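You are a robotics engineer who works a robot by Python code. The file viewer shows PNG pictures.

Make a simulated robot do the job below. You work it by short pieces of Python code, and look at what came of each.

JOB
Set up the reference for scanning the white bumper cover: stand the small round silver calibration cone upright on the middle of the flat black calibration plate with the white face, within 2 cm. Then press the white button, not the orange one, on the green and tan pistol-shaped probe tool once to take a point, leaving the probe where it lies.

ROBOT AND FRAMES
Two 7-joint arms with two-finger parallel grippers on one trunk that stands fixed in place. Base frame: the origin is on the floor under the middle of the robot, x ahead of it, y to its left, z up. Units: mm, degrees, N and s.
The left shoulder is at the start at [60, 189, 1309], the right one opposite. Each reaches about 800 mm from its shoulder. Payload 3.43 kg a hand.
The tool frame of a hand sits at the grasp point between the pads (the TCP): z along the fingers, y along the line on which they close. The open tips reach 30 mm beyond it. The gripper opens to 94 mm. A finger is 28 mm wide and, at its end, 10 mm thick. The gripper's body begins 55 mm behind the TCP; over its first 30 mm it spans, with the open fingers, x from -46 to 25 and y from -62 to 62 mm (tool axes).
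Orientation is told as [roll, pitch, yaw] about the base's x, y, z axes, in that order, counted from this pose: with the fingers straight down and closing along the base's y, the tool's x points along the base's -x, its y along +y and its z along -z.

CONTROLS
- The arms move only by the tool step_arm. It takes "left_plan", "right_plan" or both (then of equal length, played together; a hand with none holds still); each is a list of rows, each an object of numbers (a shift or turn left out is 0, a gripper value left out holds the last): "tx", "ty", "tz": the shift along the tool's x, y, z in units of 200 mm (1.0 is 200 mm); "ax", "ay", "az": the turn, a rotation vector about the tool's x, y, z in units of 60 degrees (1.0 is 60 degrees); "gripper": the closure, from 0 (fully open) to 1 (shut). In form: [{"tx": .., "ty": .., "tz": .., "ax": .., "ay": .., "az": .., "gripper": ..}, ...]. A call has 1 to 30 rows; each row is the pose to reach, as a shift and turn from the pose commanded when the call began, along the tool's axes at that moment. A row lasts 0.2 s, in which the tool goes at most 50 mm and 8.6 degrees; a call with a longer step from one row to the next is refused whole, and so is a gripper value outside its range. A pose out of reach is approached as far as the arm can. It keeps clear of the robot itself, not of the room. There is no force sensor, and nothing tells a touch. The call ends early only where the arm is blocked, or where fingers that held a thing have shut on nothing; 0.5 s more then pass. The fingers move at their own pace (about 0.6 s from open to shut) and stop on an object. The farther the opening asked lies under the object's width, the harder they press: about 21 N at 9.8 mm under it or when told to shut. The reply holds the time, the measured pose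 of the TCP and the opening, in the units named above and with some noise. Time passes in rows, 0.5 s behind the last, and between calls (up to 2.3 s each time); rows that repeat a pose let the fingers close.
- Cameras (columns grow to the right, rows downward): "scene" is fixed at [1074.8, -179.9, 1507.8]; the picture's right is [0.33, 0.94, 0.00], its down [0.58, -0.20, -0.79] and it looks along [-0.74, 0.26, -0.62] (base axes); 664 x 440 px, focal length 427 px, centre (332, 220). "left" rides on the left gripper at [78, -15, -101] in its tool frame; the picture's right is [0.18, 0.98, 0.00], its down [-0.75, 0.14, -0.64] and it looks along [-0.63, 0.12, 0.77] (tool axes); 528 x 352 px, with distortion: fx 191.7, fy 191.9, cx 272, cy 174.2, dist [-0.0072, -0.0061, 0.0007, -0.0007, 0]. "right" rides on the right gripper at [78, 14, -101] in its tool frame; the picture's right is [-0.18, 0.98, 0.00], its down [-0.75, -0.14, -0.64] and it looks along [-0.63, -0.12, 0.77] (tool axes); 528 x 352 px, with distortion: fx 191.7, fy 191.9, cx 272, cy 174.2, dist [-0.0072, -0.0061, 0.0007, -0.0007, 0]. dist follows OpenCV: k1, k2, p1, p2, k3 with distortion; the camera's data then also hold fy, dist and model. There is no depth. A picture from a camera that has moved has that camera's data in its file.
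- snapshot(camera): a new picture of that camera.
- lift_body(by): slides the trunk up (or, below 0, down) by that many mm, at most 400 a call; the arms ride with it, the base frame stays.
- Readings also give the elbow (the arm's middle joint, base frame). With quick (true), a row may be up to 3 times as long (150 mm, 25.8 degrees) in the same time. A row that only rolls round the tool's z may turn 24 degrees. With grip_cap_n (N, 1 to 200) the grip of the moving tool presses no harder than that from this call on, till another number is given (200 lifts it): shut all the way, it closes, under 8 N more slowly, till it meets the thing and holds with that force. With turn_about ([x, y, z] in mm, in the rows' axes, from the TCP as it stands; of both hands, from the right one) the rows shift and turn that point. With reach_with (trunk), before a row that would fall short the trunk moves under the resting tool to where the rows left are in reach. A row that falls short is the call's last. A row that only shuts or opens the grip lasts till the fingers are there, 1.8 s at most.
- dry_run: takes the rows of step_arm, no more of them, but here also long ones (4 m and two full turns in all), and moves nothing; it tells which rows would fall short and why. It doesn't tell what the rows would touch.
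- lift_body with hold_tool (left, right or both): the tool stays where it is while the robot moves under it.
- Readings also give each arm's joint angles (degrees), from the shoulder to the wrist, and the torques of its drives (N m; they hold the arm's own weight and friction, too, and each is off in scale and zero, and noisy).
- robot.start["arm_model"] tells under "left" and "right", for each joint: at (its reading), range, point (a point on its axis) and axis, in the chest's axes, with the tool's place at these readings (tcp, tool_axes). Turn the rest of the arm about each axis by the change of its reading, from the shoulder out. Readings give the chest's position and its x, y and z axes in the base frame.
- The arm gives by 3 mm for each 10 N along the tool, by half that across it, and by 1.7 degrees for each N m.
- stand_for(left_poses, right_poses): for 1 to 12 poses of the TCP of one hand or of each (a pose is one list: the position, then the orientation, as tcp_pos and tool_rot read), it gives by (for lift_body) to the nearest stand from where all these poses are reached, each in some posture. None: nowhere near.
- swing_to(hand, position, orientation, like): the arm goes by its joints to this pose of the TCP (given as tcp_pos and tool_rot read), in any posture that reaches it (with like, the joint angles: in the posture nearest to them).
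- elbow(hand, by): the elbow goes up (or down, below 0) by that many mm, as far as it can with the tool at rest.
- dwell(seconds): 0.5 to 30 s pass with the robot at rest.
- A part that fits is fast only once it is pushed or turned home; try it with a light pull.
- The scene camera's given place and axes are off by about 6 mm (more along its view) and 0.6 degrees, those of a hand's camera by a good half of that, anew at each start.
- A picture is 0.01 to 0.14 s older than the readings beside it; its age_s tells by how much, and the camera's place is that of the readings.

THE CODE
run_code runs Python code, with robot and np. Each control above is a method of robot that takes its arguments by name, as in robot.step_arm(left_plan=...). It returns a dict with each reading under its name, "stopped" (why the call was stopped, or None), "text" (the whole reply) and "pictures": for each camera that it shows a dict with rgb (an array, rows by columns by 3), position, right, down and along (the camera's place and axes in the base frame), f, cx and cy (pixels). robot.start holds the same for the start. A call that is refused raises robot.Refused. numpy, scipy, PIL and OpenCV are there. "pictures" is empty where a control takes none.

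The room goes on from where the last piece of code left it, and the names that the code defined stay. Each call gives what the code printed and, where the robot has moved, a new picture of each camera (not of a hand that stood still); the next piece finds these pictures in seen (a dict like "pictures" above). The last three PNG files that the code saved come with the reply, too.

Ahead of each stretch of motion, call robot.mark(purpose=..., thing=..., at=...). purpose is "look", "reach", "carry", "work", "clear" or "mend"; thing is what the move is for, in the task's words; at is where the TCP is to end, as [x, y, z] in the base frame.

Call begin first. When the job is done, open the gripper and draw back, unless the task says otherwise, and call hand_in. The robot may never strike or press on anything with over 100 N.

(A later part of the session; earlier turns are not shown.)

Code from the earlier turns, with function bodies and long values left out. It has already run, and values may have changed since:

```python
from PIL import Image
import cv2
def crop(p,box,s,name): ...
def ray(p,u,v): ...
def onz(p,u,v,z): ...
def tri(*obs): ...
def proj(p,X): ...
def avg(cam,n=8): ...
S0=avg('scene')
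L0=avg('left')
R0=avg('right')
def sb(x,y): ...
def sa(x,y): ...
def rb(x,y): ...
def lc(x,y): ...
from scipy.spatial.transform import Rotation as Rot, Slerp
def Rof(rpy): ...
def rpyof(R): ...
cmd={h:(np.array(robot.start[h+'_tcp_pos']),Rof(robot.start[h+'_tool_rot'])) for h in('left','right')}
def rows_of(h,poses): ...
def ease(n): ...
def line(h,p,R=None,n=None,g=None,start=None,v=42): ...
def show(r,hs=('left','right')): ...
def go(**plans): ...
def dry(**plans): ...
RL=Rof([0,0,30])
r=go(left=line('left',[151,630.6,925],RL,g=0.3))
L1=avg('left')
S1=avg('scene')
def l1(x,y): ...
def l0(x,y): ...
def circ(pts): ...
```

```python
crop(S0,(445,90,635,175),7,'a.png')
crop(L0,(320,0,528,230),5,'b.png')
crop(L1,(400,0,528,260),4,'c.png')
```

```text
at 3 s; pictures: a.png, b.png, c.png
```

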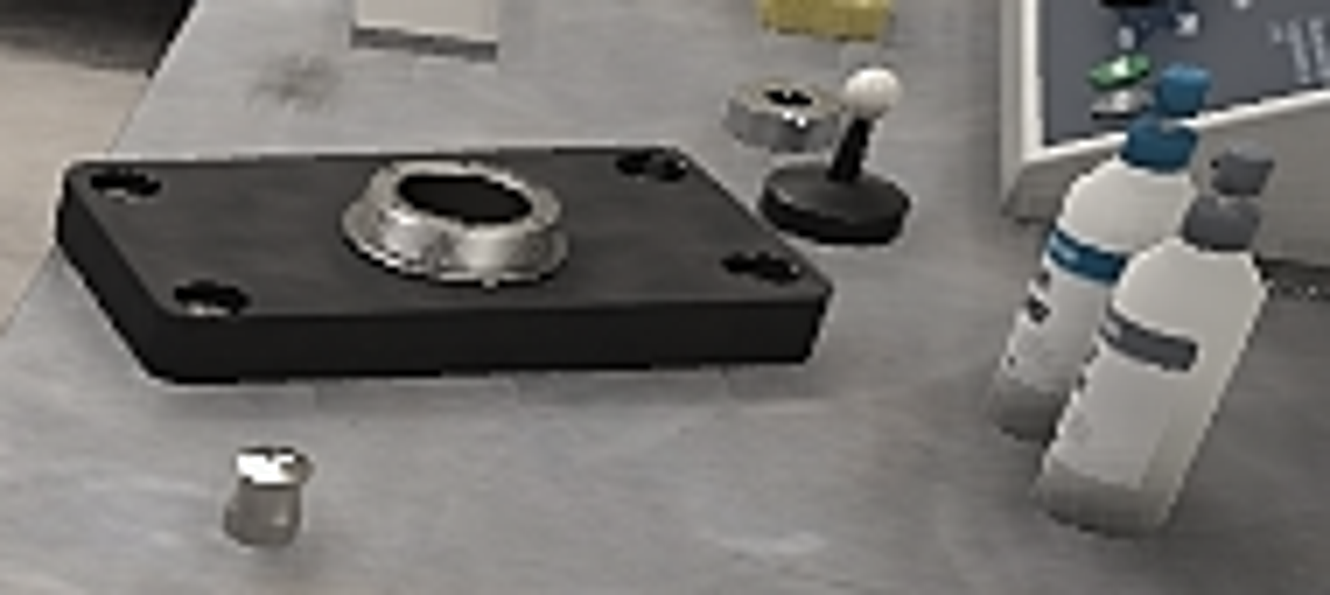

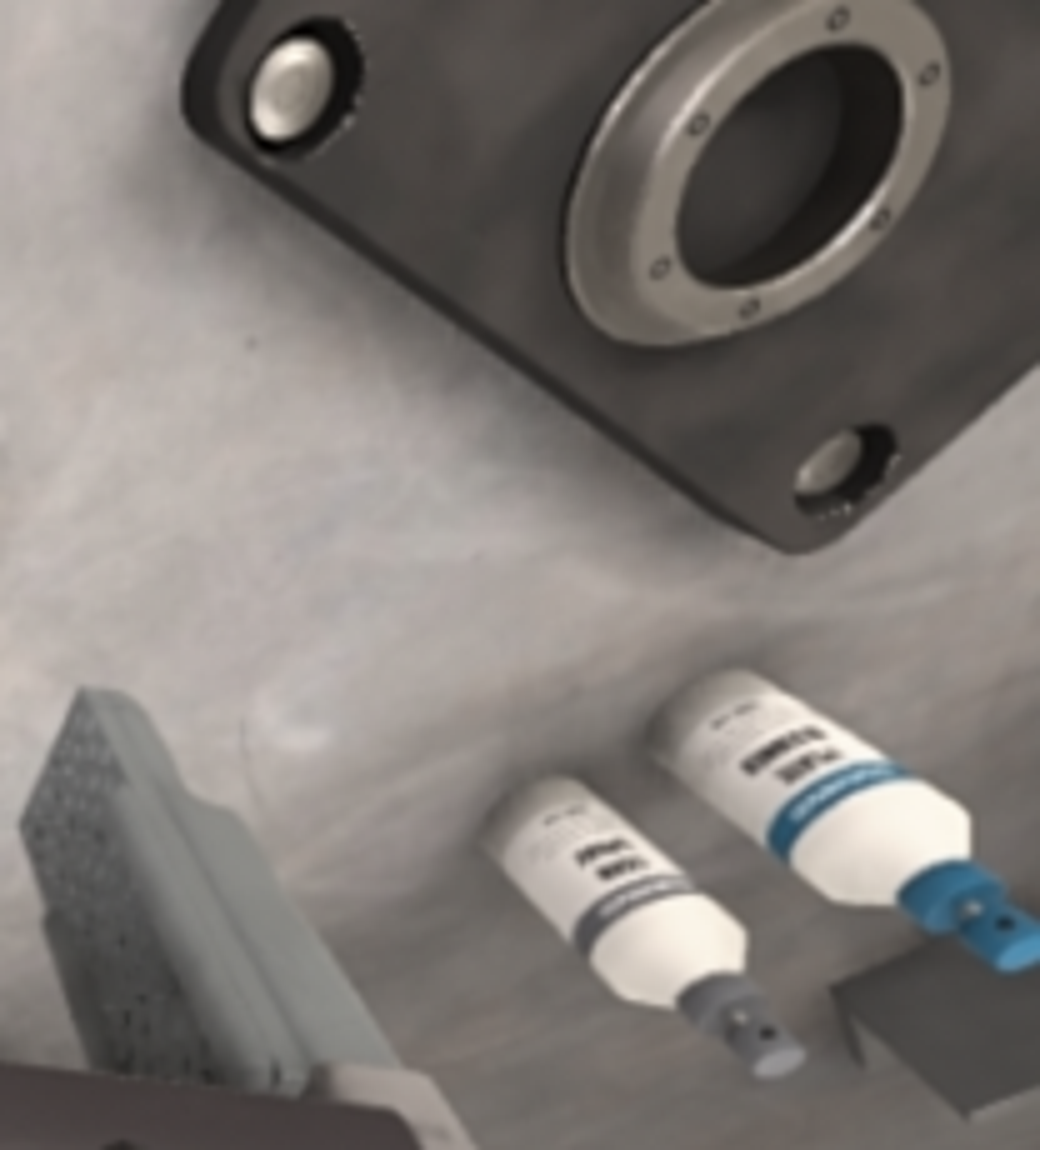

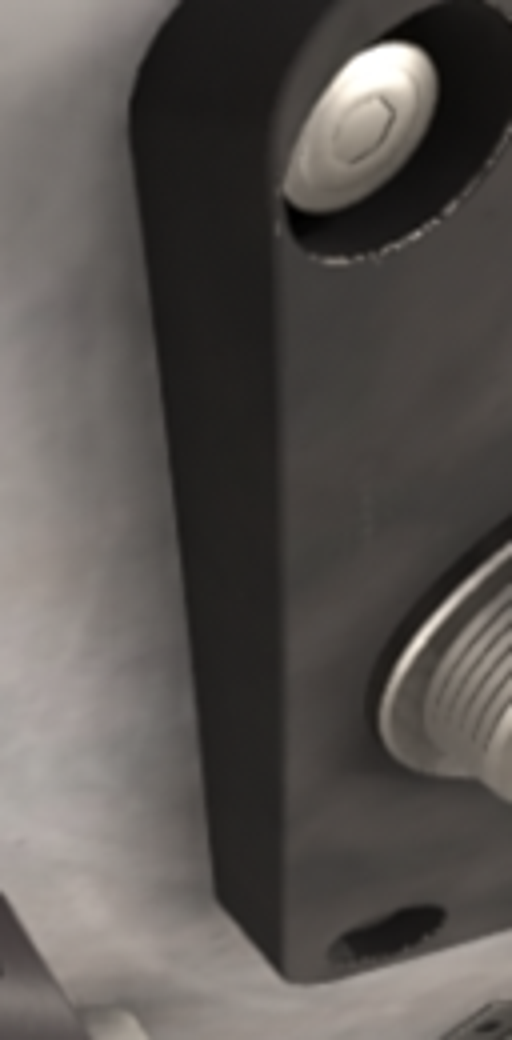

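```python
from scipy.optimize import least_squares
def C(x0,y0,s): return lambda x,y:(x0+x/s-.5,y0+y/s-.5)
views={'S':(S0,'scene'),'L0':(L0,'left'),'L1':(L1,'left'),'R0':(R0,'right')}
def dark(p,u,v,w=4):
    g=cv2.GaussianBlur(p['rgb'].astype(float).mean(2),(0,0),0.6); u,v=int(round(u)),int(round(v))
    a=g[v-w:v+w+1,u-w:u+w+1]; m=np.clip((np.median(a)+a.min())/2-a,0,None); yy,xx=np.mgrid[-w:w+1,-w:w+1]
    return (u+(m*xx).sum()/m.sum(),v+(m*yy).sum()/m.sum())
Sb=C(190,260,4);Sa=C(195,335,6);Rb=C(230,80,7);Lc=C(0,170,8);Sp=C(445,90,7);L0p=C(320,0,5);L1p=C(400,0,4)
feat={
'speck':{'S':C(468,145,30)(825,160),'L0':dark(L0,*L0p(252,342)),'L1':dark(L1,395,123)},
'cone':{'S':C(468,145,30)(478,335),'L0':l0(450,552)[1:],'L1':l1(498,238)[1:]},
'bolt':{'L0':L0p(291,90),'L1':L1p(362,130)},
'h1':{'S':Sp(211,298),'L0':L0p(304,90),'L1':L1p(395,138)},
'h2':{'S':Sp(763,267),'L0':L0p(846,470),'L1':L1p(388,937)},
'ring':{'S':Sp(466,196),'L0':L0p(788,172)},
'capg':{'S':Sp(1248,152),'L0':L0p(778,1060)},
'capb':{'S':Sp(1187,74),'L0':L0p(1025,952)},
'hb':{'S':Sb(846,104),'R0':Rb(1037,250)},
'hs':{'S':Sb(694,255),'R0':Rb(643,496),'L0':Lc(716,296)},
'c1':{'S':Sb(800,61),'R0':Rb(1017,127)},
'c2':{'S':Sb(920,130),'R0':Rb(1117,320)},
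'c3':{'S':Sb(742,316),'R0':Rb(672,583),'L0':Lc(778,356)},
'c4':{'S':Sb(620,231),'R0':Rb(552,437),'L0':Lc(610,238)},
'w4':{'S':Sb(651,201),'R0':Rb(613,400),'L0':Lc(646,227)},
'w1':{'S':Sb(778,83),'R0':Rb(948,174),'L0':Lc(858,158)},
'tip':{'S':Sa(877,117),'R0':Rb(457,688),'L0':Lc(575,387)},
'orange':{'S':Sa(524,532),'L0':Lc(352,485)},
'white':{'S':Sa(574,430),'R0':Rb(200,845),'L0':Lc(380,450)},
'led':{'S':Sa(1010,488),'L0':Lc(635,608)},
}
def toolpt(rd,h,q): return np.array(rd[h+'_tcp_pos'])+Rof(rd[h+'_tool_rot'])@np.array(q,float)
r0=robot.start;r1=r
Sf=C(240,120,12);Sl=C(435,25,14);Rf=C(150,90,5);S1c=C(440,90,9)
known=[('S',toolpt(r0,'right',[-14,47,30]),Sf(918,672)),('S',toolpt(r0,'right',[14,47,30]),Sf(865,585)),('S',toolpt(r0,'right',[-14,-47,30]),Sf(310,792)),
('S',toolpt(r0,'left',[14,47,30]),Sl(642,650)),('S',toolpt(r0,'left',[-14,47,30]),Sl(715,688)),('S',toolpt(r0,'left',[-14,-47,30]),Sl(295,745)),
('S',toolpt(r1,'left',[-14,33,30]),S1c(507,542)),('S',toolpt(r1,'left',[14,-43,30]),S1c(326,599)),
('R0',toolpt(r0,'right',[14,47,30]),Rf(918,105)),('R0',toolpt(r0,'right',[-14,47,30]),Rf(918,272)),('R0',toolpt(r0,'right',[14,-47,30]),Rf(268,220)),('R0',toolpt(r0,'right',[-14,-47,30]),Rf(332,368)),
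('L0',toolpt(r0,'left',[14,47,30]),L0p(82,686)),('L0',toolpt(r0,'left',[-14,47,30]),L0p(19,825)),
('L1',toolpt(r1,'left',[14,33,30]),l1(773,267)[1:]),('L1',toolpt(r1,'left',[-14,33,30]),l1(708,435)[1:]),('L1',toolpt(r1,'left',[14,-33,30]),l1(233,176)[1:])]
def corr(p,c):
    B=np.c_[p['right'],p['down'],p['along']]; q=dict(p); q['position']=p['position']+B@c[:3]
    B=B@Rot.from_rotvec(c[3:6],degrees=True).as_matrix(); q['right'],q['down'],q['along']=B.T; return q
cams=['scene','left','right']
def BA(verbose=True):
    global CC,PT
    names=list(feat); X0=np.array([tri(*[(views[v][0],*uv) for v,uv in feat[n].items()])[0] for n in names])
    vs=[v for v in views if v!='S']
    def f(x,pr=False):
        cc={c:x[6*i:6*i+6] for i,c in enumerate(cams)}; V={v:corr(p,cc[c]) for v,(p,c) in views.items()}
        res=[cc['scene']/[6,6,9,.6,.6,.6],cc['left']/[3,3,4,.35,.35,.35],cc['right']/[3,3,4,.35,.35,.35]]
        k=18
        for v in vs:
            V[v]=corr(V[v],x[k:k+6]);res.append(x[k:k+6]/[.5,.5,.5,.08,.08,.08]);k+=6
        for n,X in zip(names,x[k:].reshape(-1,3)):
            e=[(proj(V[v],X)-uv) for v,uv in feat[n].items()]; res+=[q/0.5 for q in e]
            if pr:print(n,X.round(1),dict(zip(feat[n],np.round(e,1).tolist())))
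        for v,X,uv in known:
            e=proj(V[v],X)-uv;res.append(e/(0.7 if v=='S' else 1.5))
            if pr:print(v,e.round(1),end='; ')
        return np.concatenate(res)
    s=least_squares(f,np.r_[np.zeros(18+6*len(vs)),X0.ravel()],loss='soft_l1',f_scale=2,x_scale='jac')
    f(s.x,verbose); CC={c:s.x[6*i:6*i+6] for i,c in enumerate(cams)};PT=dict(zip(names,s.x[18+6*len(vs):].reshape(-1,3)))
    print({k:v.round(2) for k,v in CC.items()})
BA()
```

```text
speck [ 74.  733.2 845.2] {'S': [0.3, 0.5], 'L0': [-0.5, 0.6], 'L1': [0.5, -0.2]}
cone [146.5 628.3 883. ] {'S': [0.3, -0.1], 'L0': [0.3, -0.3], 'L1': [-0.2, -0.0]}
bolt [  5.1 691.9 877.8] {'L0': [0.1, 0.1], 'L1': [-0.0, -0.1]}
h1 [  4.7 693.1 883.2] {'S': [0.2, 0.4], 'L0': [-0.1, 0.1], 'L1': [0.1, -0.0]}
h2 [ 64.8 958.7 887.3] {'S': [-0.3, -0.3], 'L0': [0.3, 0.1], 'L1': [-0.2, -0.1]}
ring [ -7.5 837.3 909.2] {'S': [-0.2, 0.1], 'L0': [0.1, 0.1]}
capg [ 252.4  988.2 1017.3] {'S': [0.1, -0.2], 'L0': [-0.1, -0.1]}
capb [ 182.1 1030.6 1018.1] {'S': [0.1, -0.2], 'L0': [-0.1, -0.1]}
hb [530.4 161.3 862.7] {'S': [0.0, -0.0], 'R0': [-0.0, -0.0]}
hs [594.6  49.1 861.4] {'S': [0.2, 0.0], 'R0': [0.0, 0.1], 'L0': [-0.3, -0.3]}
c1 [493.9 151.3 862.4] {'S': [-0.3, 0.2], 'R0': [0.3, 0.1]}
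c2 [558.3 189.5 861. ] {'S': [-0.1, 0.1], 'R0': [0.1, 0.0]}
c3 [633.   57.5 859.8] {'S': [0.4, -0.1], 'R0': [-0.4, 0.1], 'L0': [-0.1, -0.3]}
c4 [567.9  21.3 860. ] {'S': [0.1, -0.1], 'R0': [-0.2, 0.1], 'L0': [0.0, -0.1]}
w4 [556.9  40.8 862.1] {'S': [-0.3, -0.0], 'R0': [0.1, -0.0], 'L0': [0.2, 0.2]}
w1 [503.6 134.1 861.7] {'S': [-0.3, -0.1], 'R0': [-0.0, -0.1], 'L0': [0.3, 0.3]}
tip [652.9 -18.7 874.2] {'S': [-0.1, 0.1], 'R0': [0.1, -0.3], 'L0': [-0.1, 0.4]}
orange [ 740.7 -145.8  878.9] {'S': [-0.1, -0.0], 'L0': [0.2, 0.1]}
white [ 716.2 -126.3  873.9] {'S': [0.1, 0.0], 'R0': [-0.0, 0.1], 'L0': [-0.1, -0.2]}
led [780.8 -31.  900.5] {'S': [-0.0, -0.0], 'L0': [0.0, 0.0]}
S [-0.1  0.3]; S [-0.1  0.1]; S [ 0.4 -0.7]; S [-0.4 -0.4]; S [0.5 0.1]; S [ 0.3 -0. ]; S [-0.4  0. ]; S [-0.4  0. ]; R0 [-0.5 -0.4]; R0 [-1.   0.9]; R0 [ 0.4 -0.2]; R0 [ 1.3 -0. ]; L0 [ 0.5 -0.8]; L0 [0.2 0.2]; L1 [-1.3  0.1]; L1 [-1.5  1.3]; L1 [0.2 0. ]; {'scene': array([-3.06, -8.8 , -3.13,  0.62,  0.04, -0.06]), 'left': array([ 0.55,  0.89,  1.83, -0.38,  0.36,  0.15]), 'right': array([ 1.54,  2.01,  5.52, -0.06,  0.18,  0.22])}
at 3 s; pictures: none, as the robot has not moved
```

```python
L1c=corr(L1,CC['left']);Sc=corr(S0,CC['scene'])
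for z in (872,876,880,884):
    print(z,circ([onz(L1c,*l1(*q)[1:],z) for q in [(384,235),(500,124),(616,228),(497,340),(417,156),(583,156)]]),onz(L1c,*l1(498,246)[1:],z).round(1))
for z in (845,850,855):
    print(z,circ([onz(L1c,*l1(*q)[1:],z) for q in [(397,135),(425,70),(500,36),(570,65),(601,125)]]))
for uv in [(367,270),(450,125),(290,400)]: print('edge',onz(Sc,*uv,850).round())
for z in (900,940,980):
    print(z,[onz(Sc,*uv,z).round()[:2].tolist() for uv in [(383,438),(410,375),(445,308),(500,245),(560,214)]])
# top-down view
def ortho(p,z,x0,x1,y0,y1,s,name):
    xs=np.arange(x1,x0,-1/s);ys=np.arange(y1,y0,-1/s);Y,X=np.meshgrid(ys,xs)
    Q=np.stack([X,Y,np.full_like(X,z)],-1)-p['position'];c=np.stack([Q@p['right'],Q@p['down'],Q@p['along']],-1)
    x,y=c[...,0]/c[...,2],c[...,1]/c[...,2]
    if 'dist' in p:
        k1,k2,p1,p2,_=p['dist'];r2=x*x+y*y;k=1+k1*r2+k2*r2*r2
        x,y=x*k+2*p1*x*y+p2*(r2+2*x*x),y*k+p1*(r2+2*y*y)+2*p2*x*y
    im=cv2.remap(p['rgb'],(p['cx']+p['f']*x).astype('f4'),(p['cy']+p.get('fy',p['f'])*y).astype('f4'),cv2.INTER_CUBIC)
    for gx in range(-1000,1500,50):
        for gy in range(-1000,1500,50):
            if x0<gx<x1 and y0<gy<y1:
                q=(int((y1-gy)*s),int((x1-gx)*s));cv2.circle(im,q,2,(255,0,0),-1)
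                if gx%100==0 and gy%100==0: cv2.putText(im,f'{gx},{gy}',q,0,.4,(255,255,0))
    Image.fromarray(im).save(name)
ortho(Sc,877,450,880,-280,260,2.2,'a.png')
```

```text
872 (array([150.7, 633. ]), np.float64(34.3)) [151.7 633.5 872. ]
876 (array([149.1, 631.6]), np.float64(33.4)) [150.1 632.1 876. ]
880 (array([147.6, 630.3]), np.float64(32.5)) [148.6 630.8 880. ]
884 (array([146.1, 628.9]), np.float64(31.6)) [147.  629.4 884. ]
845 (array([147.8, 630.9]), np.float64(33.1))
850 (array([146.3, 629.5]), np.float64(32.2))
855 (array([144.8, 628.1]), np.float64(31.3))
edge [453. 118. 850.]
edge [-132.  689.  850.]
edge [ 692. -122.  850.]
900 [[820.0, -16.0], [743.0, 67.0], [640.0, 193.0], [523.0, 402.0], [475.0, 610.0]]
940 [[836.0, -27.0], [764.0, 51.0], [668.0, 169.0], [559.0, 364.0], [514.0, 558.0]]
980 [[852.0, -38.0], [786.0, 34.0], [696.0, 145.0], [594.0, 326.0], [553.0, 507.0]]
at 3 s; pictures: a.png
```

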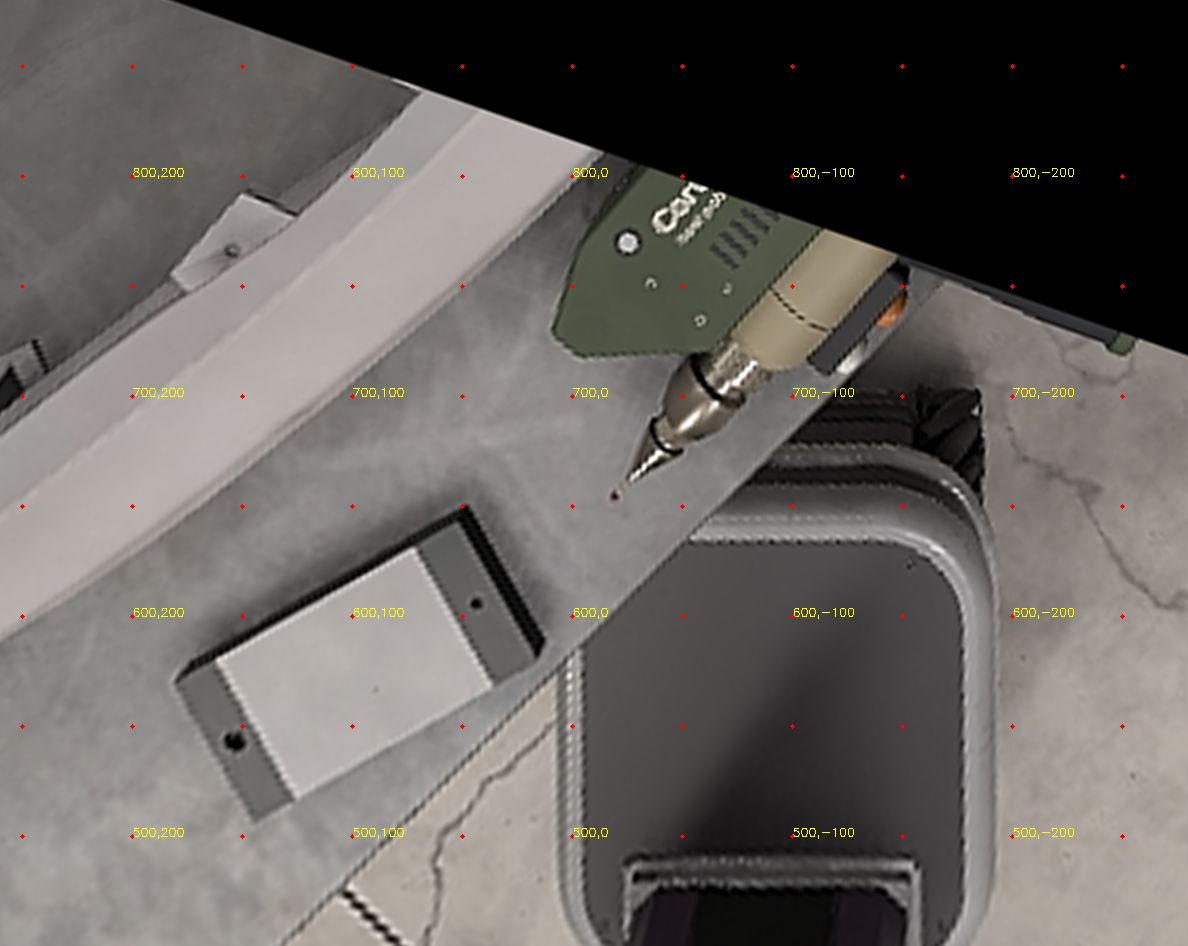

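```python
robot.mark(purpose='reach',thing='small round silver calibration cone',at=[146.7,629.7,886])
pl=line('left',[146.7,629.7,886],n=3)
pl+=[(pl[-1][0],RL,1.0)]
r2=go(left=pl)
L2=avg('left');S2=avg('scene')
crop(L2,(190,90,370,230),6,'a.png')
crop(S2,(440,90,540,190),9,'b.png')
```

```text
stopped None t 4.3
left [145.9, 630.7, 887.0] [0.1, 0.1, 29.7] 31.1 [78.8, 69.0, 22.1, 64.9, -0.4, 24.0, -48.8] [0.45, -15.14, -8.54, -3.0, -0.13, 0.05, 0.0]
at 4 s; pictures: scene, left, a.png, b.png
```

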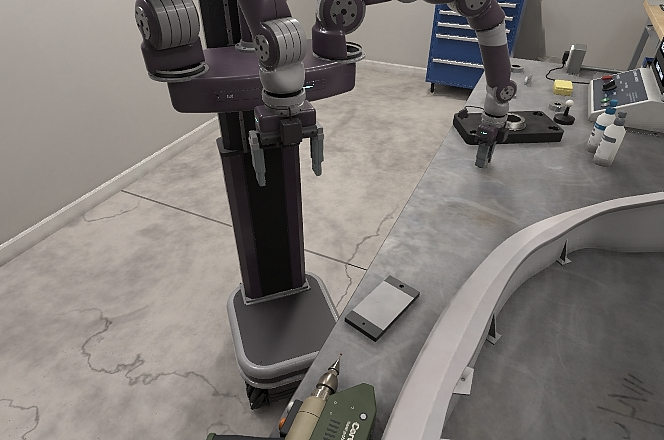

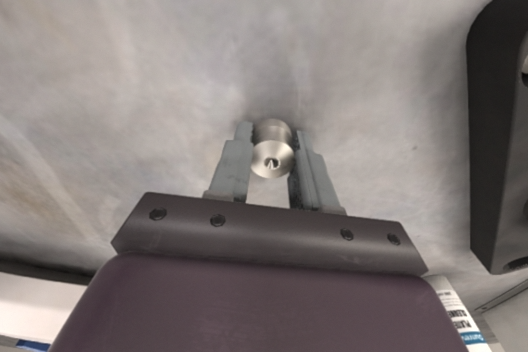

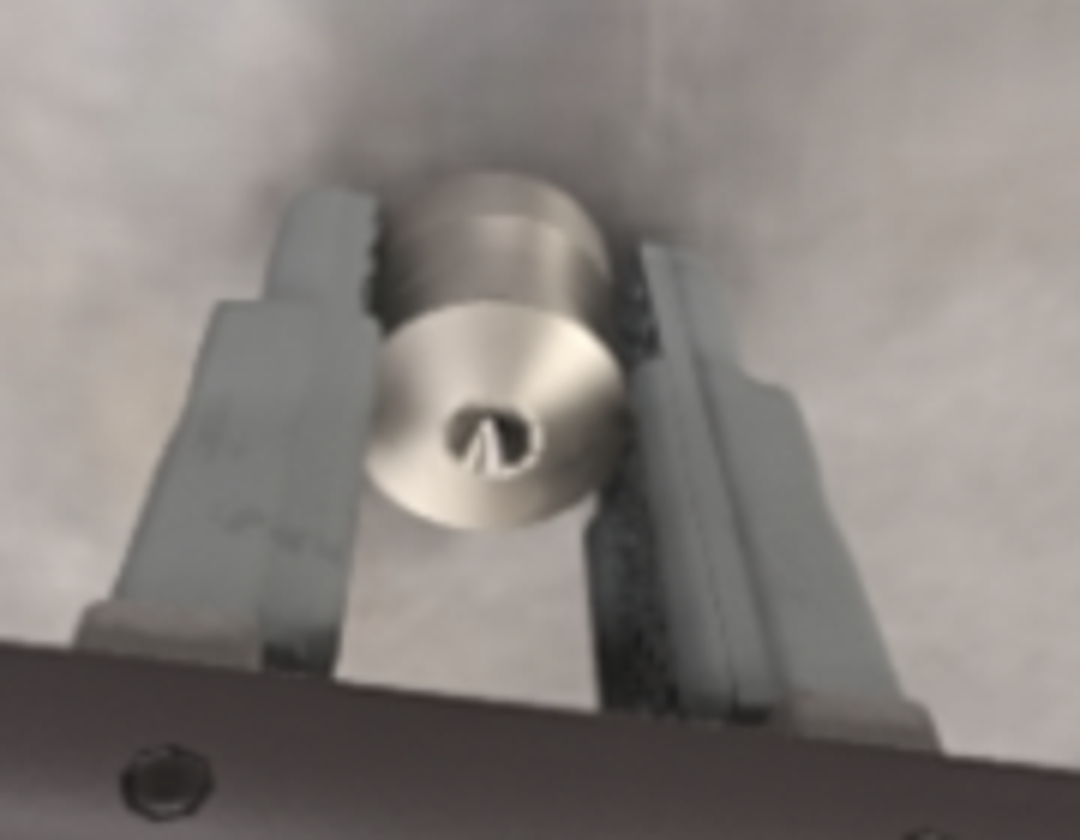

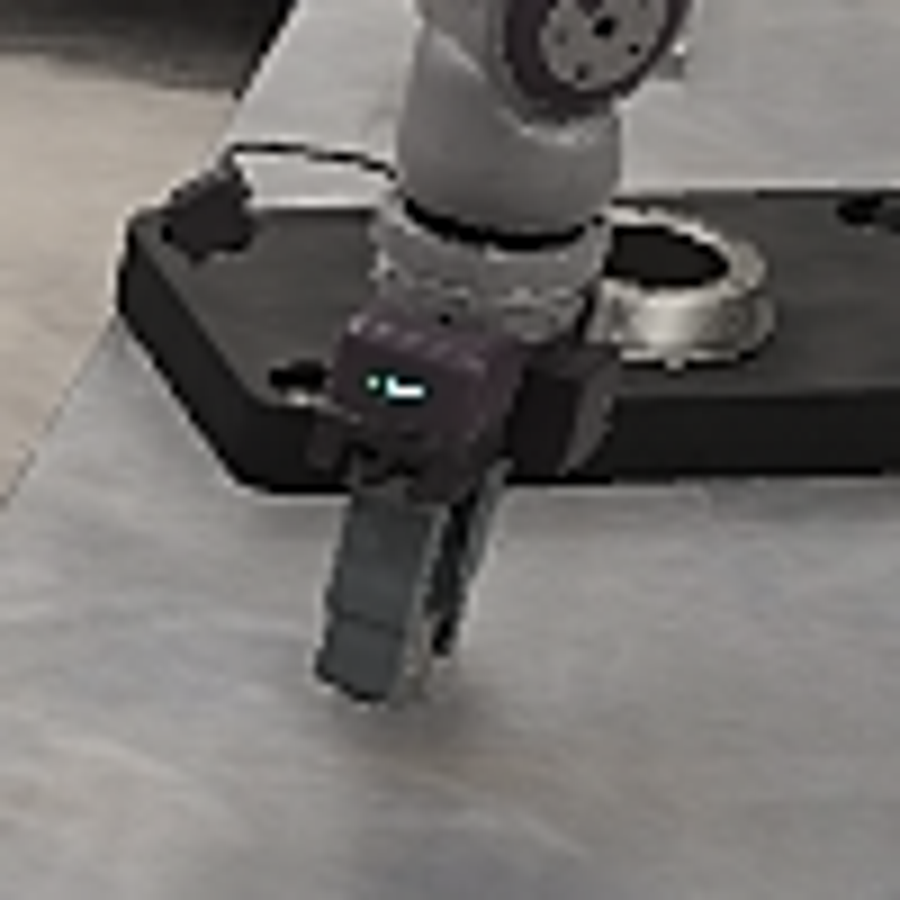

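```python
from scipy.interpolate import BSpline
def curve(h,ctrl,R=None,g=None,v=44,ramp=3,rspan=(0,1),n=None):
    p0,R0_=cmd[h];R=R0_ if R is None else R
    c=np.array([p0]+list(ctrl),float);k=min(2,len(c)-1)
    t=np.r_[[0]*k,np.linspace(0,1,len(c)-k+1),[1]*k];Q=BSpline(t,c,k)(np.linspace(0,1,600))
    s=np.r_[0,np.cumsum(np.linalg.norm(np.diff(Q,axis=0),axis=1))]
    rv=Rot.from_matrix(R0_.T@R).as_rotvec()
    if n is None: n=int(np.ceil(max(s[-1]/v,np.degrees(np.linalg.norm(rv))/7.8/(rspan[1]-rspan[0]))))+ramp
    i=np.arange(n);w=np.minimum(1,np.minimum(i+1,n-i)/(ramp+1));u=np.cumsum(w)/w.sum()
    return [(np.array([np.interp(x*s[-1],s,Q[:,j]) for j in range(3)]),R0_@Rot.from_rotvec(rv*np.clip((x-rspan[0])/(rspan[1]-rspan[0]),0,1)).as_matrix(),g) for x in u]
PC=np.mean([PT[k] for k in('c1','c2','c3','c4')],0);print(PC)
pl=curve('left',[[146.7,629.7,965],[250,500,965],[460,235,965],[PC[0],PC[1],965],[PC[0],PC[1],915]])
print(len(pl));dry(left=pl)
robot.mark(purpose='carry',thing='small round silver calibration cone',at=[float(PC[0]),float(PC[1]),896])
r3=go(left=pl)
L3=avg('left');S3=avg('scene');R3=avg('right')
crop(L3,(130,60,410,230),4,'a.png')
crop(S3,(330,240,440,350),9,'b.png')
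```

```text
[563.28323833 104.92191873 860.7946793 ]
20
every row is in reach
stopped None t 9.1
left [563.9, 104.8, 914.5] [0.2, 0.1, 29.7] 31.3 [-9.6, 76.0, 14.4, 51.2, 0.0, 38.7, 39.3] [-0.06, -17.33, -10.23, -4.16, -0.05, 0.05, 0.06]
at 9 s; pictures: scene, left, a.png, b.png
```

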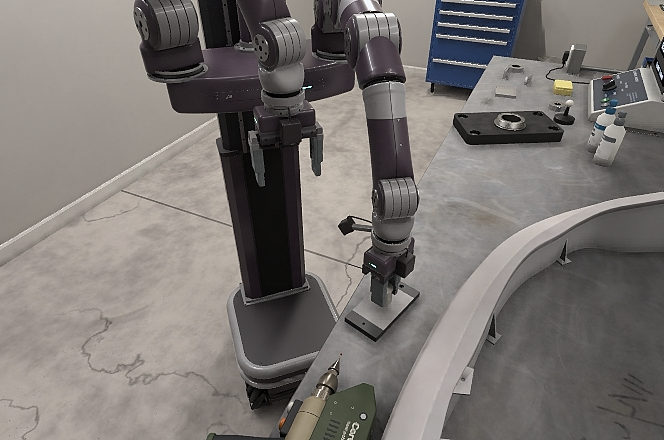

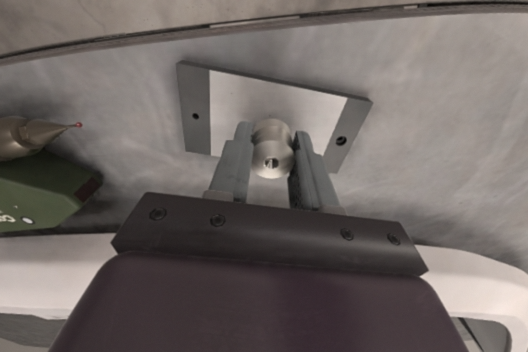

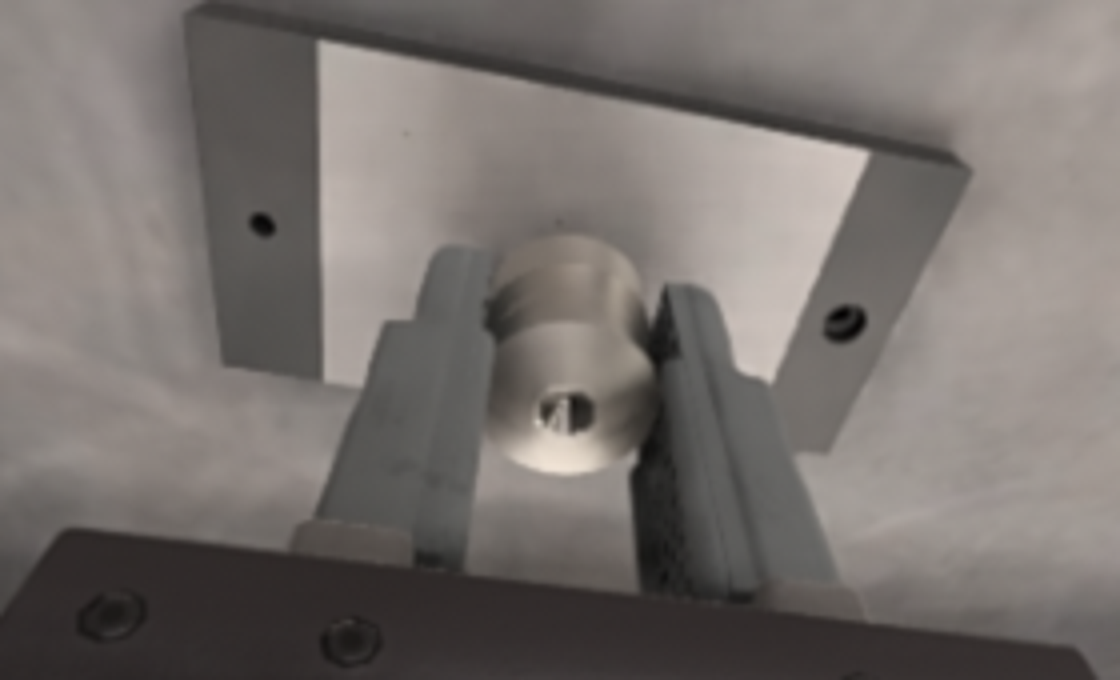

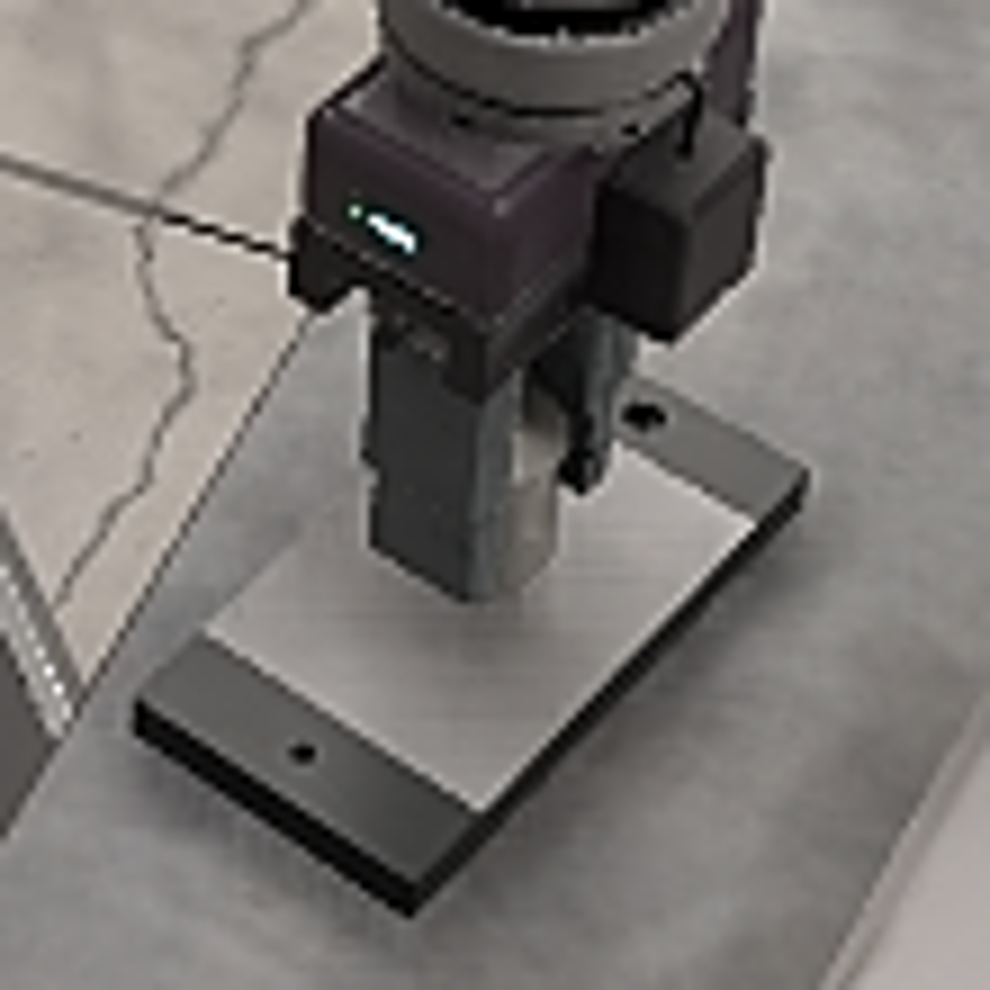

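```python
views['L2']=(L2,'left');views['L3']=(L3,'left')
L3p=C(130,60,4)
for k,q in dict(c4=(184,14),c3=(222,364),c2=(829,454),c1=(972,171),hs=(262,224),hb=(845,323),w4=(318,38),w1=(872,153)).items(): feat[k]['L3']=L3p(*q)
feat['tip']['L3']=(79,124.5)
feat['led']['L3']=(28,219.5)
feat['speck']['L2']=dark(L2,414,147)
feat['cone']['L2']=C(190,90,6)(494,428)
feat['c4b']={'S':C(330,240,9)(133,735),'L3':L3p(205,0)}
known+=[('S',toolpt(r3,'left',[14,-25.6,30]),C(330,240,9)(370,547)),('S',toolpt(r3,'left',[-14,-25.6,30]),C(330,240,9)(460,605))]
BA()
L3c=corr(L3,CC['left']);Sc=corr(S0,CC['scene'])
PC=np.mean([PT[k] for k in('c1','c2','c3','c4')],0);print(PC)
for dz in(8,10,12,14):
    print(dz,[((proj(Sc,PT[k]-[0,0,dz])+.5-[330,240])*9).round() for k in('c4','c3','c2')],[((proj(L3c,PT[k]-[0,0,dz])+.5-[130,60])*4).round() for k in('c4','c1')])
crop(L3,(0,90,130,250),7,'a.png')
```

```text
speck [ 74.4 733.5 845.1] {'S': [0.4, 0.4], 'L0': [-0.5, 0.7], 'L1': [0.2, -0.0], 'L2': [0.2, -0.2]}
cone [146.4 629.4 881.8] {'S': [0.4, 0.1], 'L0': [0.7, -0.6], 'L1': [0.3, -0.2], 'L2': [-0.6, 0.2]}
bolt [  5.5 692.2 877.8] {'L0': [0.2, 0.2], 'L1': [-0.0, -0.1]}
h1 [  5.1 693.5 883.2] {'S': [0.3, 0.4], 'L0': [-0.1, 0.1], 'L1': [0.1, -0.1]}
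h2 [ 65.3 959.1 886.9] {'S': [-0.3, -0.4], 'L0': [0.3, 0.1], 'L1': [-0.3, -0.1]}
ring [ -7.  837.5 909.1] {'S': [-0.2, 0.1], 'L0': [0.1, 0.1]}
capg [ 253.2  988.8 1016.8] {'S': [0.1, -0.2], 'L0': [-0.1, -0.1]}
capb [ 182.8 1031.2 1017.6] {'S': [0.1, -0.2], 'L0': [-0.1, -0.1]}
hb [531.2 160.6 861.2] {'S': [-0.1, 0.3], 'R0': [-0.3, 0.1], 'L3': [0.3, 0.1]}
hs [595.3  48.4 860.7] {'S': [0.1, 0.1], 'R0': [-0.1, 0.2], 'L0': [-0.4, -0.2], 'L3': [0.1, 0.0]}
c1 [493.6 150.9 861.8] {'S': [-0.5, -0.0], 'R0': [0.4, -0.2], 'L3': [-0.2, 0.1]}
c2 [558.3 189.7 860.3] {'S': [-0.1, -0.2], 'R0': [0.5, -0.1], 'L3': [-0.3, -0.1]}
c3 [634.2  56.7 859.5] {'S': [0.3, -0.0], 'R0': [-0.4, 0.4], 'L0': [-0.2, -0.0], 'L3': [0.2, -0.1]}
c4 [568.8  20.1 859.6] {'S': [-0.0, 0.0], 'R0': [-0.4, 0.3], 'L0': [-0.2, 0.0], 'L3': [0.2, 0.0]}
w4 [556.7  40.3 861. ] {'S': [-0.4, -0.2], 'R0': [0.0, -0.4], 'L0': [0.2, -0.1], 'L3': [-0.1, 0.2]}
w1 [504.3 133.5 860.6] {'S': [-0.3, 0.2], 'R0': [-0.2, 0.1], 'L0': [0.3, 0.3], 'L3': [0.2, 0.0]}
tip [653.7 -18.9 873.3] {'S': [0.2, 0.1], 'R0': [0.3, -0.4], 'L0': [0.1, 0.4], 'L3': [-0.1, -0.1]}
orange [ 741.5 -146.8  878. ] {'S': [-0.1, -0.0], 'L0': [0.2, 0.1]}
white [ 717.1 -127.3  873.2] {'S': [0.1, 0.0], 'R0': [-0.0, 0.0], 'L0': [-0.1, -0.1]}
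led [781.4 -31.7 898.8] {'S': [-0.2, -0.0], 'L0': [0.2, -0.2], 'L3': [-0.0, 0.1]}
c4b [568.9  19.6 848.1] {'S': [-0.1, -0.0], 'L3': [0.0, 0.0]}
S [0.1 0.2]; S [0.  0.1]; S [ 0.7 -0.8]; S [-0.6 -0.4]; S [0.3 0.1]; S [0.1 0. ]; S [-0.5 -0.1]; S [-0.5 -0.1]; R0 [-0.3 -0.3]; R0 [-0.9  1. ]; R0 [ 0.6 -0.3]; R0 [ 1.5 -0.1]; L0 [ 0.3 -1.1]; L0 [-0. -0.]; L1 [-1.7 -0.2]; L1 [-1.9  1.2]; L1 [-0.6 -0.2]; S [-0.1 -0.5]; S [1.6 0.4]; {'scene': array([-2.54, -7.9 , -5.55,  0.65, -0.02,  0.  ]), 'left': array([ 0.82,  1.24,  2.46, -0.37,  0.32,  0.19]), 'right': array([ 1.73,  1.91,  5.44, -0.11,  0.08,  0.14])}
[563.74248826 104.35280737 860.28414446]
8 [array([134., 724.]), array([410., 915.]), array([805., 495.])] [array([204.,   8.]), array([957., 160.])]
10 [array([134., 730.]), array([410., 921.]), array([804., 501.])] [array([208.,   6.]), array([953., 157.])]
12 [array([134., 736.]), array([409., 927.]), array([803., 507.])] [array([212.,   4.]), array([950., 153.])]
14 [array([134., 742.]), array([408., 933.]), array([802., 512.])] [array([215.,   2.]), array([946., 150.])]
at 9 s; pictures: a.png
```

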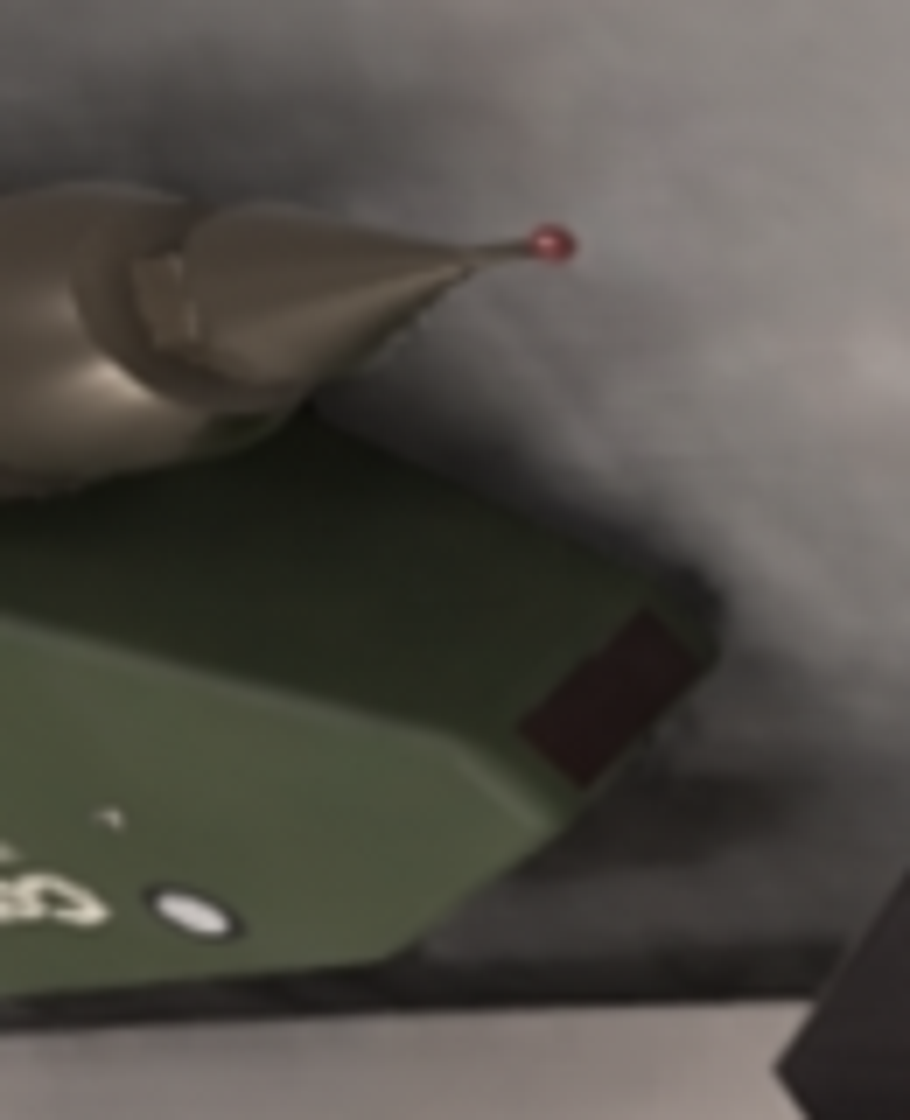

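```python
robot.mark(purpose='carry',thing='small round silver calibration cone',at=[563.3,104.5,897])
r4=go(left=line('left',[563.3,104.5,897],n=3))
L4=avg('left');S4=avg('scene')
crop(L4,(130,60,410,230),4,'a.png')
crop(S4,(330,240,440,350),9,'b.png')
nrm=np.array([-.707,-.707,0])
for tilt in (45,60,75,90):
  for yaw in (45,35):
    R=Rof([0,-tilt,yaw]); p=np.array([713,-131,876])-R[:,2]*30
    print(tilt,yaw,R[:,2].round(2),R[:,0].round(2),robot.stand_for(right_poses=[[*map(float,p-nrm*10),0,-tilt,yaw],[*map(float,p+nrm*50),0,-tilt,yaw]])['text'])
```

```text
stopped None t 10.1
left [563.2, 103.6, 900.6] [0.2, 0.0, 29.7] 31.3 [-9.6, 79.3, 13.5, 48.5, 0.0, 38.8, 39.3] [-0.5, -14.0, -7.42, -3.3, 0.25, -0.1, -0.03]
45 45 [ 0.5   0.5  -0.71] [-0.5  -0.5  -0.71] by: -200.0
45 35 [ 0.58  0.41 -0.71] [-0.58 -0.41 -0.71] by: -200.0
60 45 [ 0.61  0.61 -0.5 ] [-0.35 -0.35 -0.87] by: -300.0
60 35 [ 0.71  0.5  -0.5 ] [-0.41 -0.29 -0.87] by: -300.0
75 45 [ 0.68  0.68 -0.26] [-0.18 -0.18 -0.97] by: -400.0
75 35 [ 0.79  0.55 -0.26] [-0.21 -0.15 -0.97] by: -300.0
90 45 [ 0.71  0.71 -0.  ] [-0. -0. -1.] by: -400.0
90 35 [ 0.82  0.57 -0.  ] [-0. -0. -1.] by: -400.0
at 10 s; pictures: scene, left, a.png, b.png
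```

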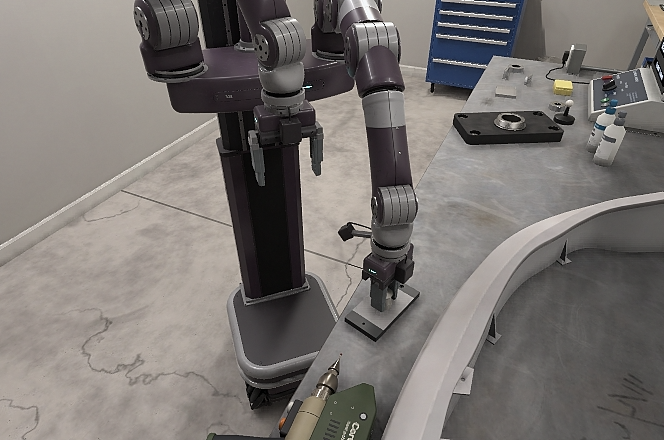

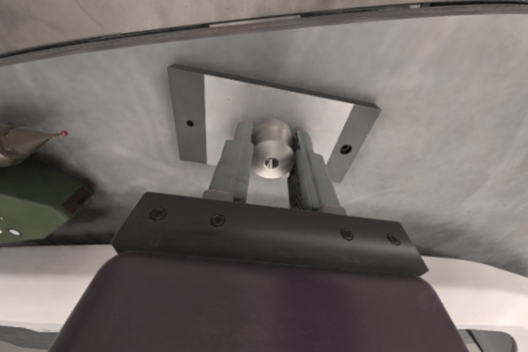

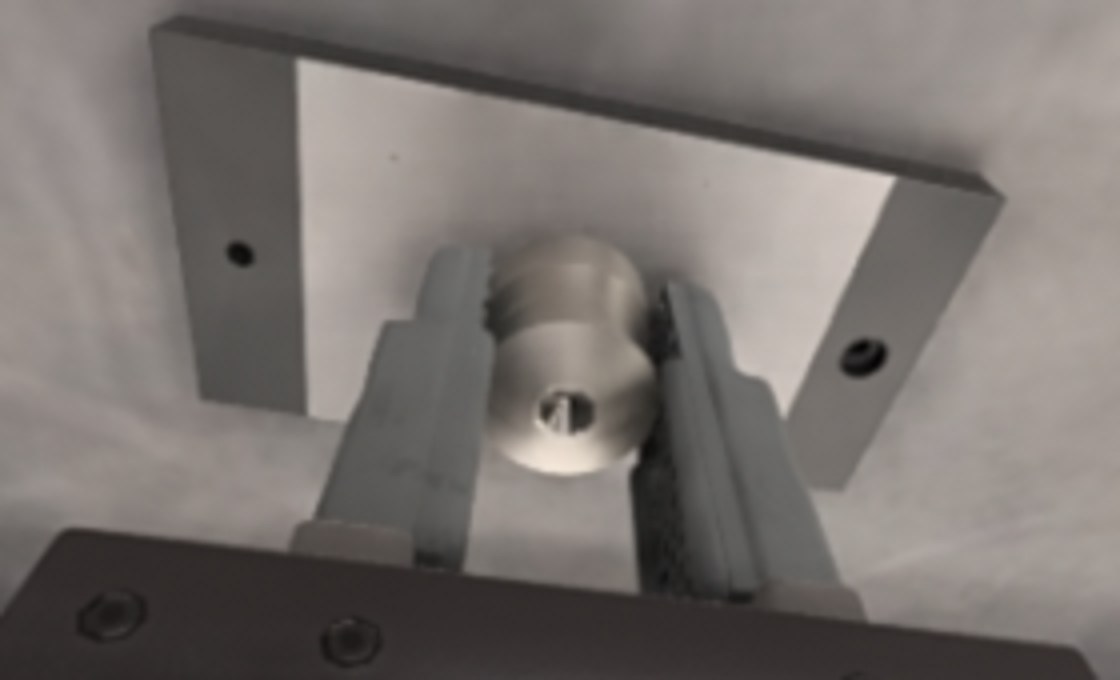

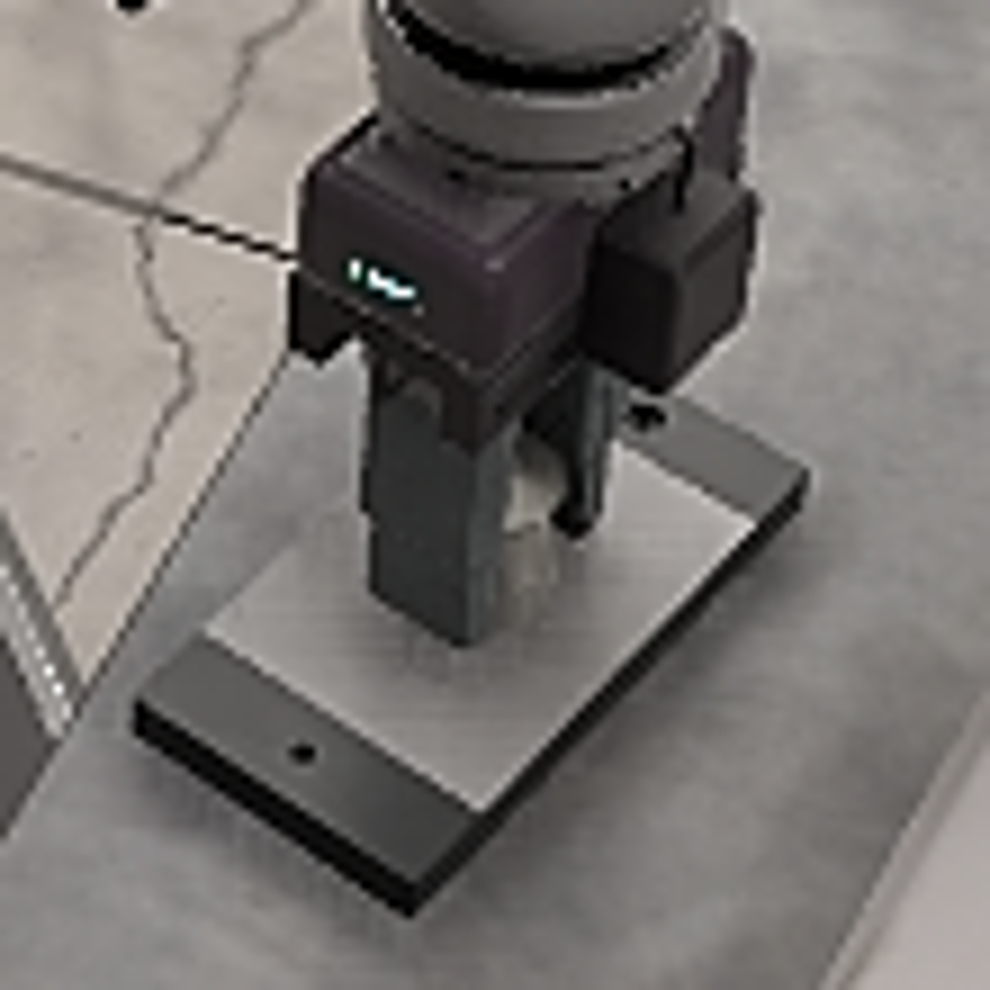

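```python
robot.mark(purpose='clear',thing='small round silver calibration cone',at=[545,105,1010])
pl=[(cmd['left'][0],RL,0.25)]+curve('left',[[563.3,104.5,975],[545,105,1010]],R=Rof([0,0,12]),v=30,ramp=2,rspan=(0.35,1),n=7)
r5=go(left=pl)
L5=avg('left');S5=avg('scene')
crop(L5,(0,60,200,230),6,'a.png')
crop(S5,(330,240,440,350),9,'b.png')
```

```text
stopped None t 12.3
left [544.2, 104.0, 1009.2] [-0.1, 0.1, 11.8] 70.3 [-10.0, 55.9, 18.8, 66.8, 0.0, 38.4, 21.8] [-0.11, -15.62, -9.61, -3.71, -0.01, 0.03, 0.07]
at 12 s; pictures: scene, left, a.png, b.png
```

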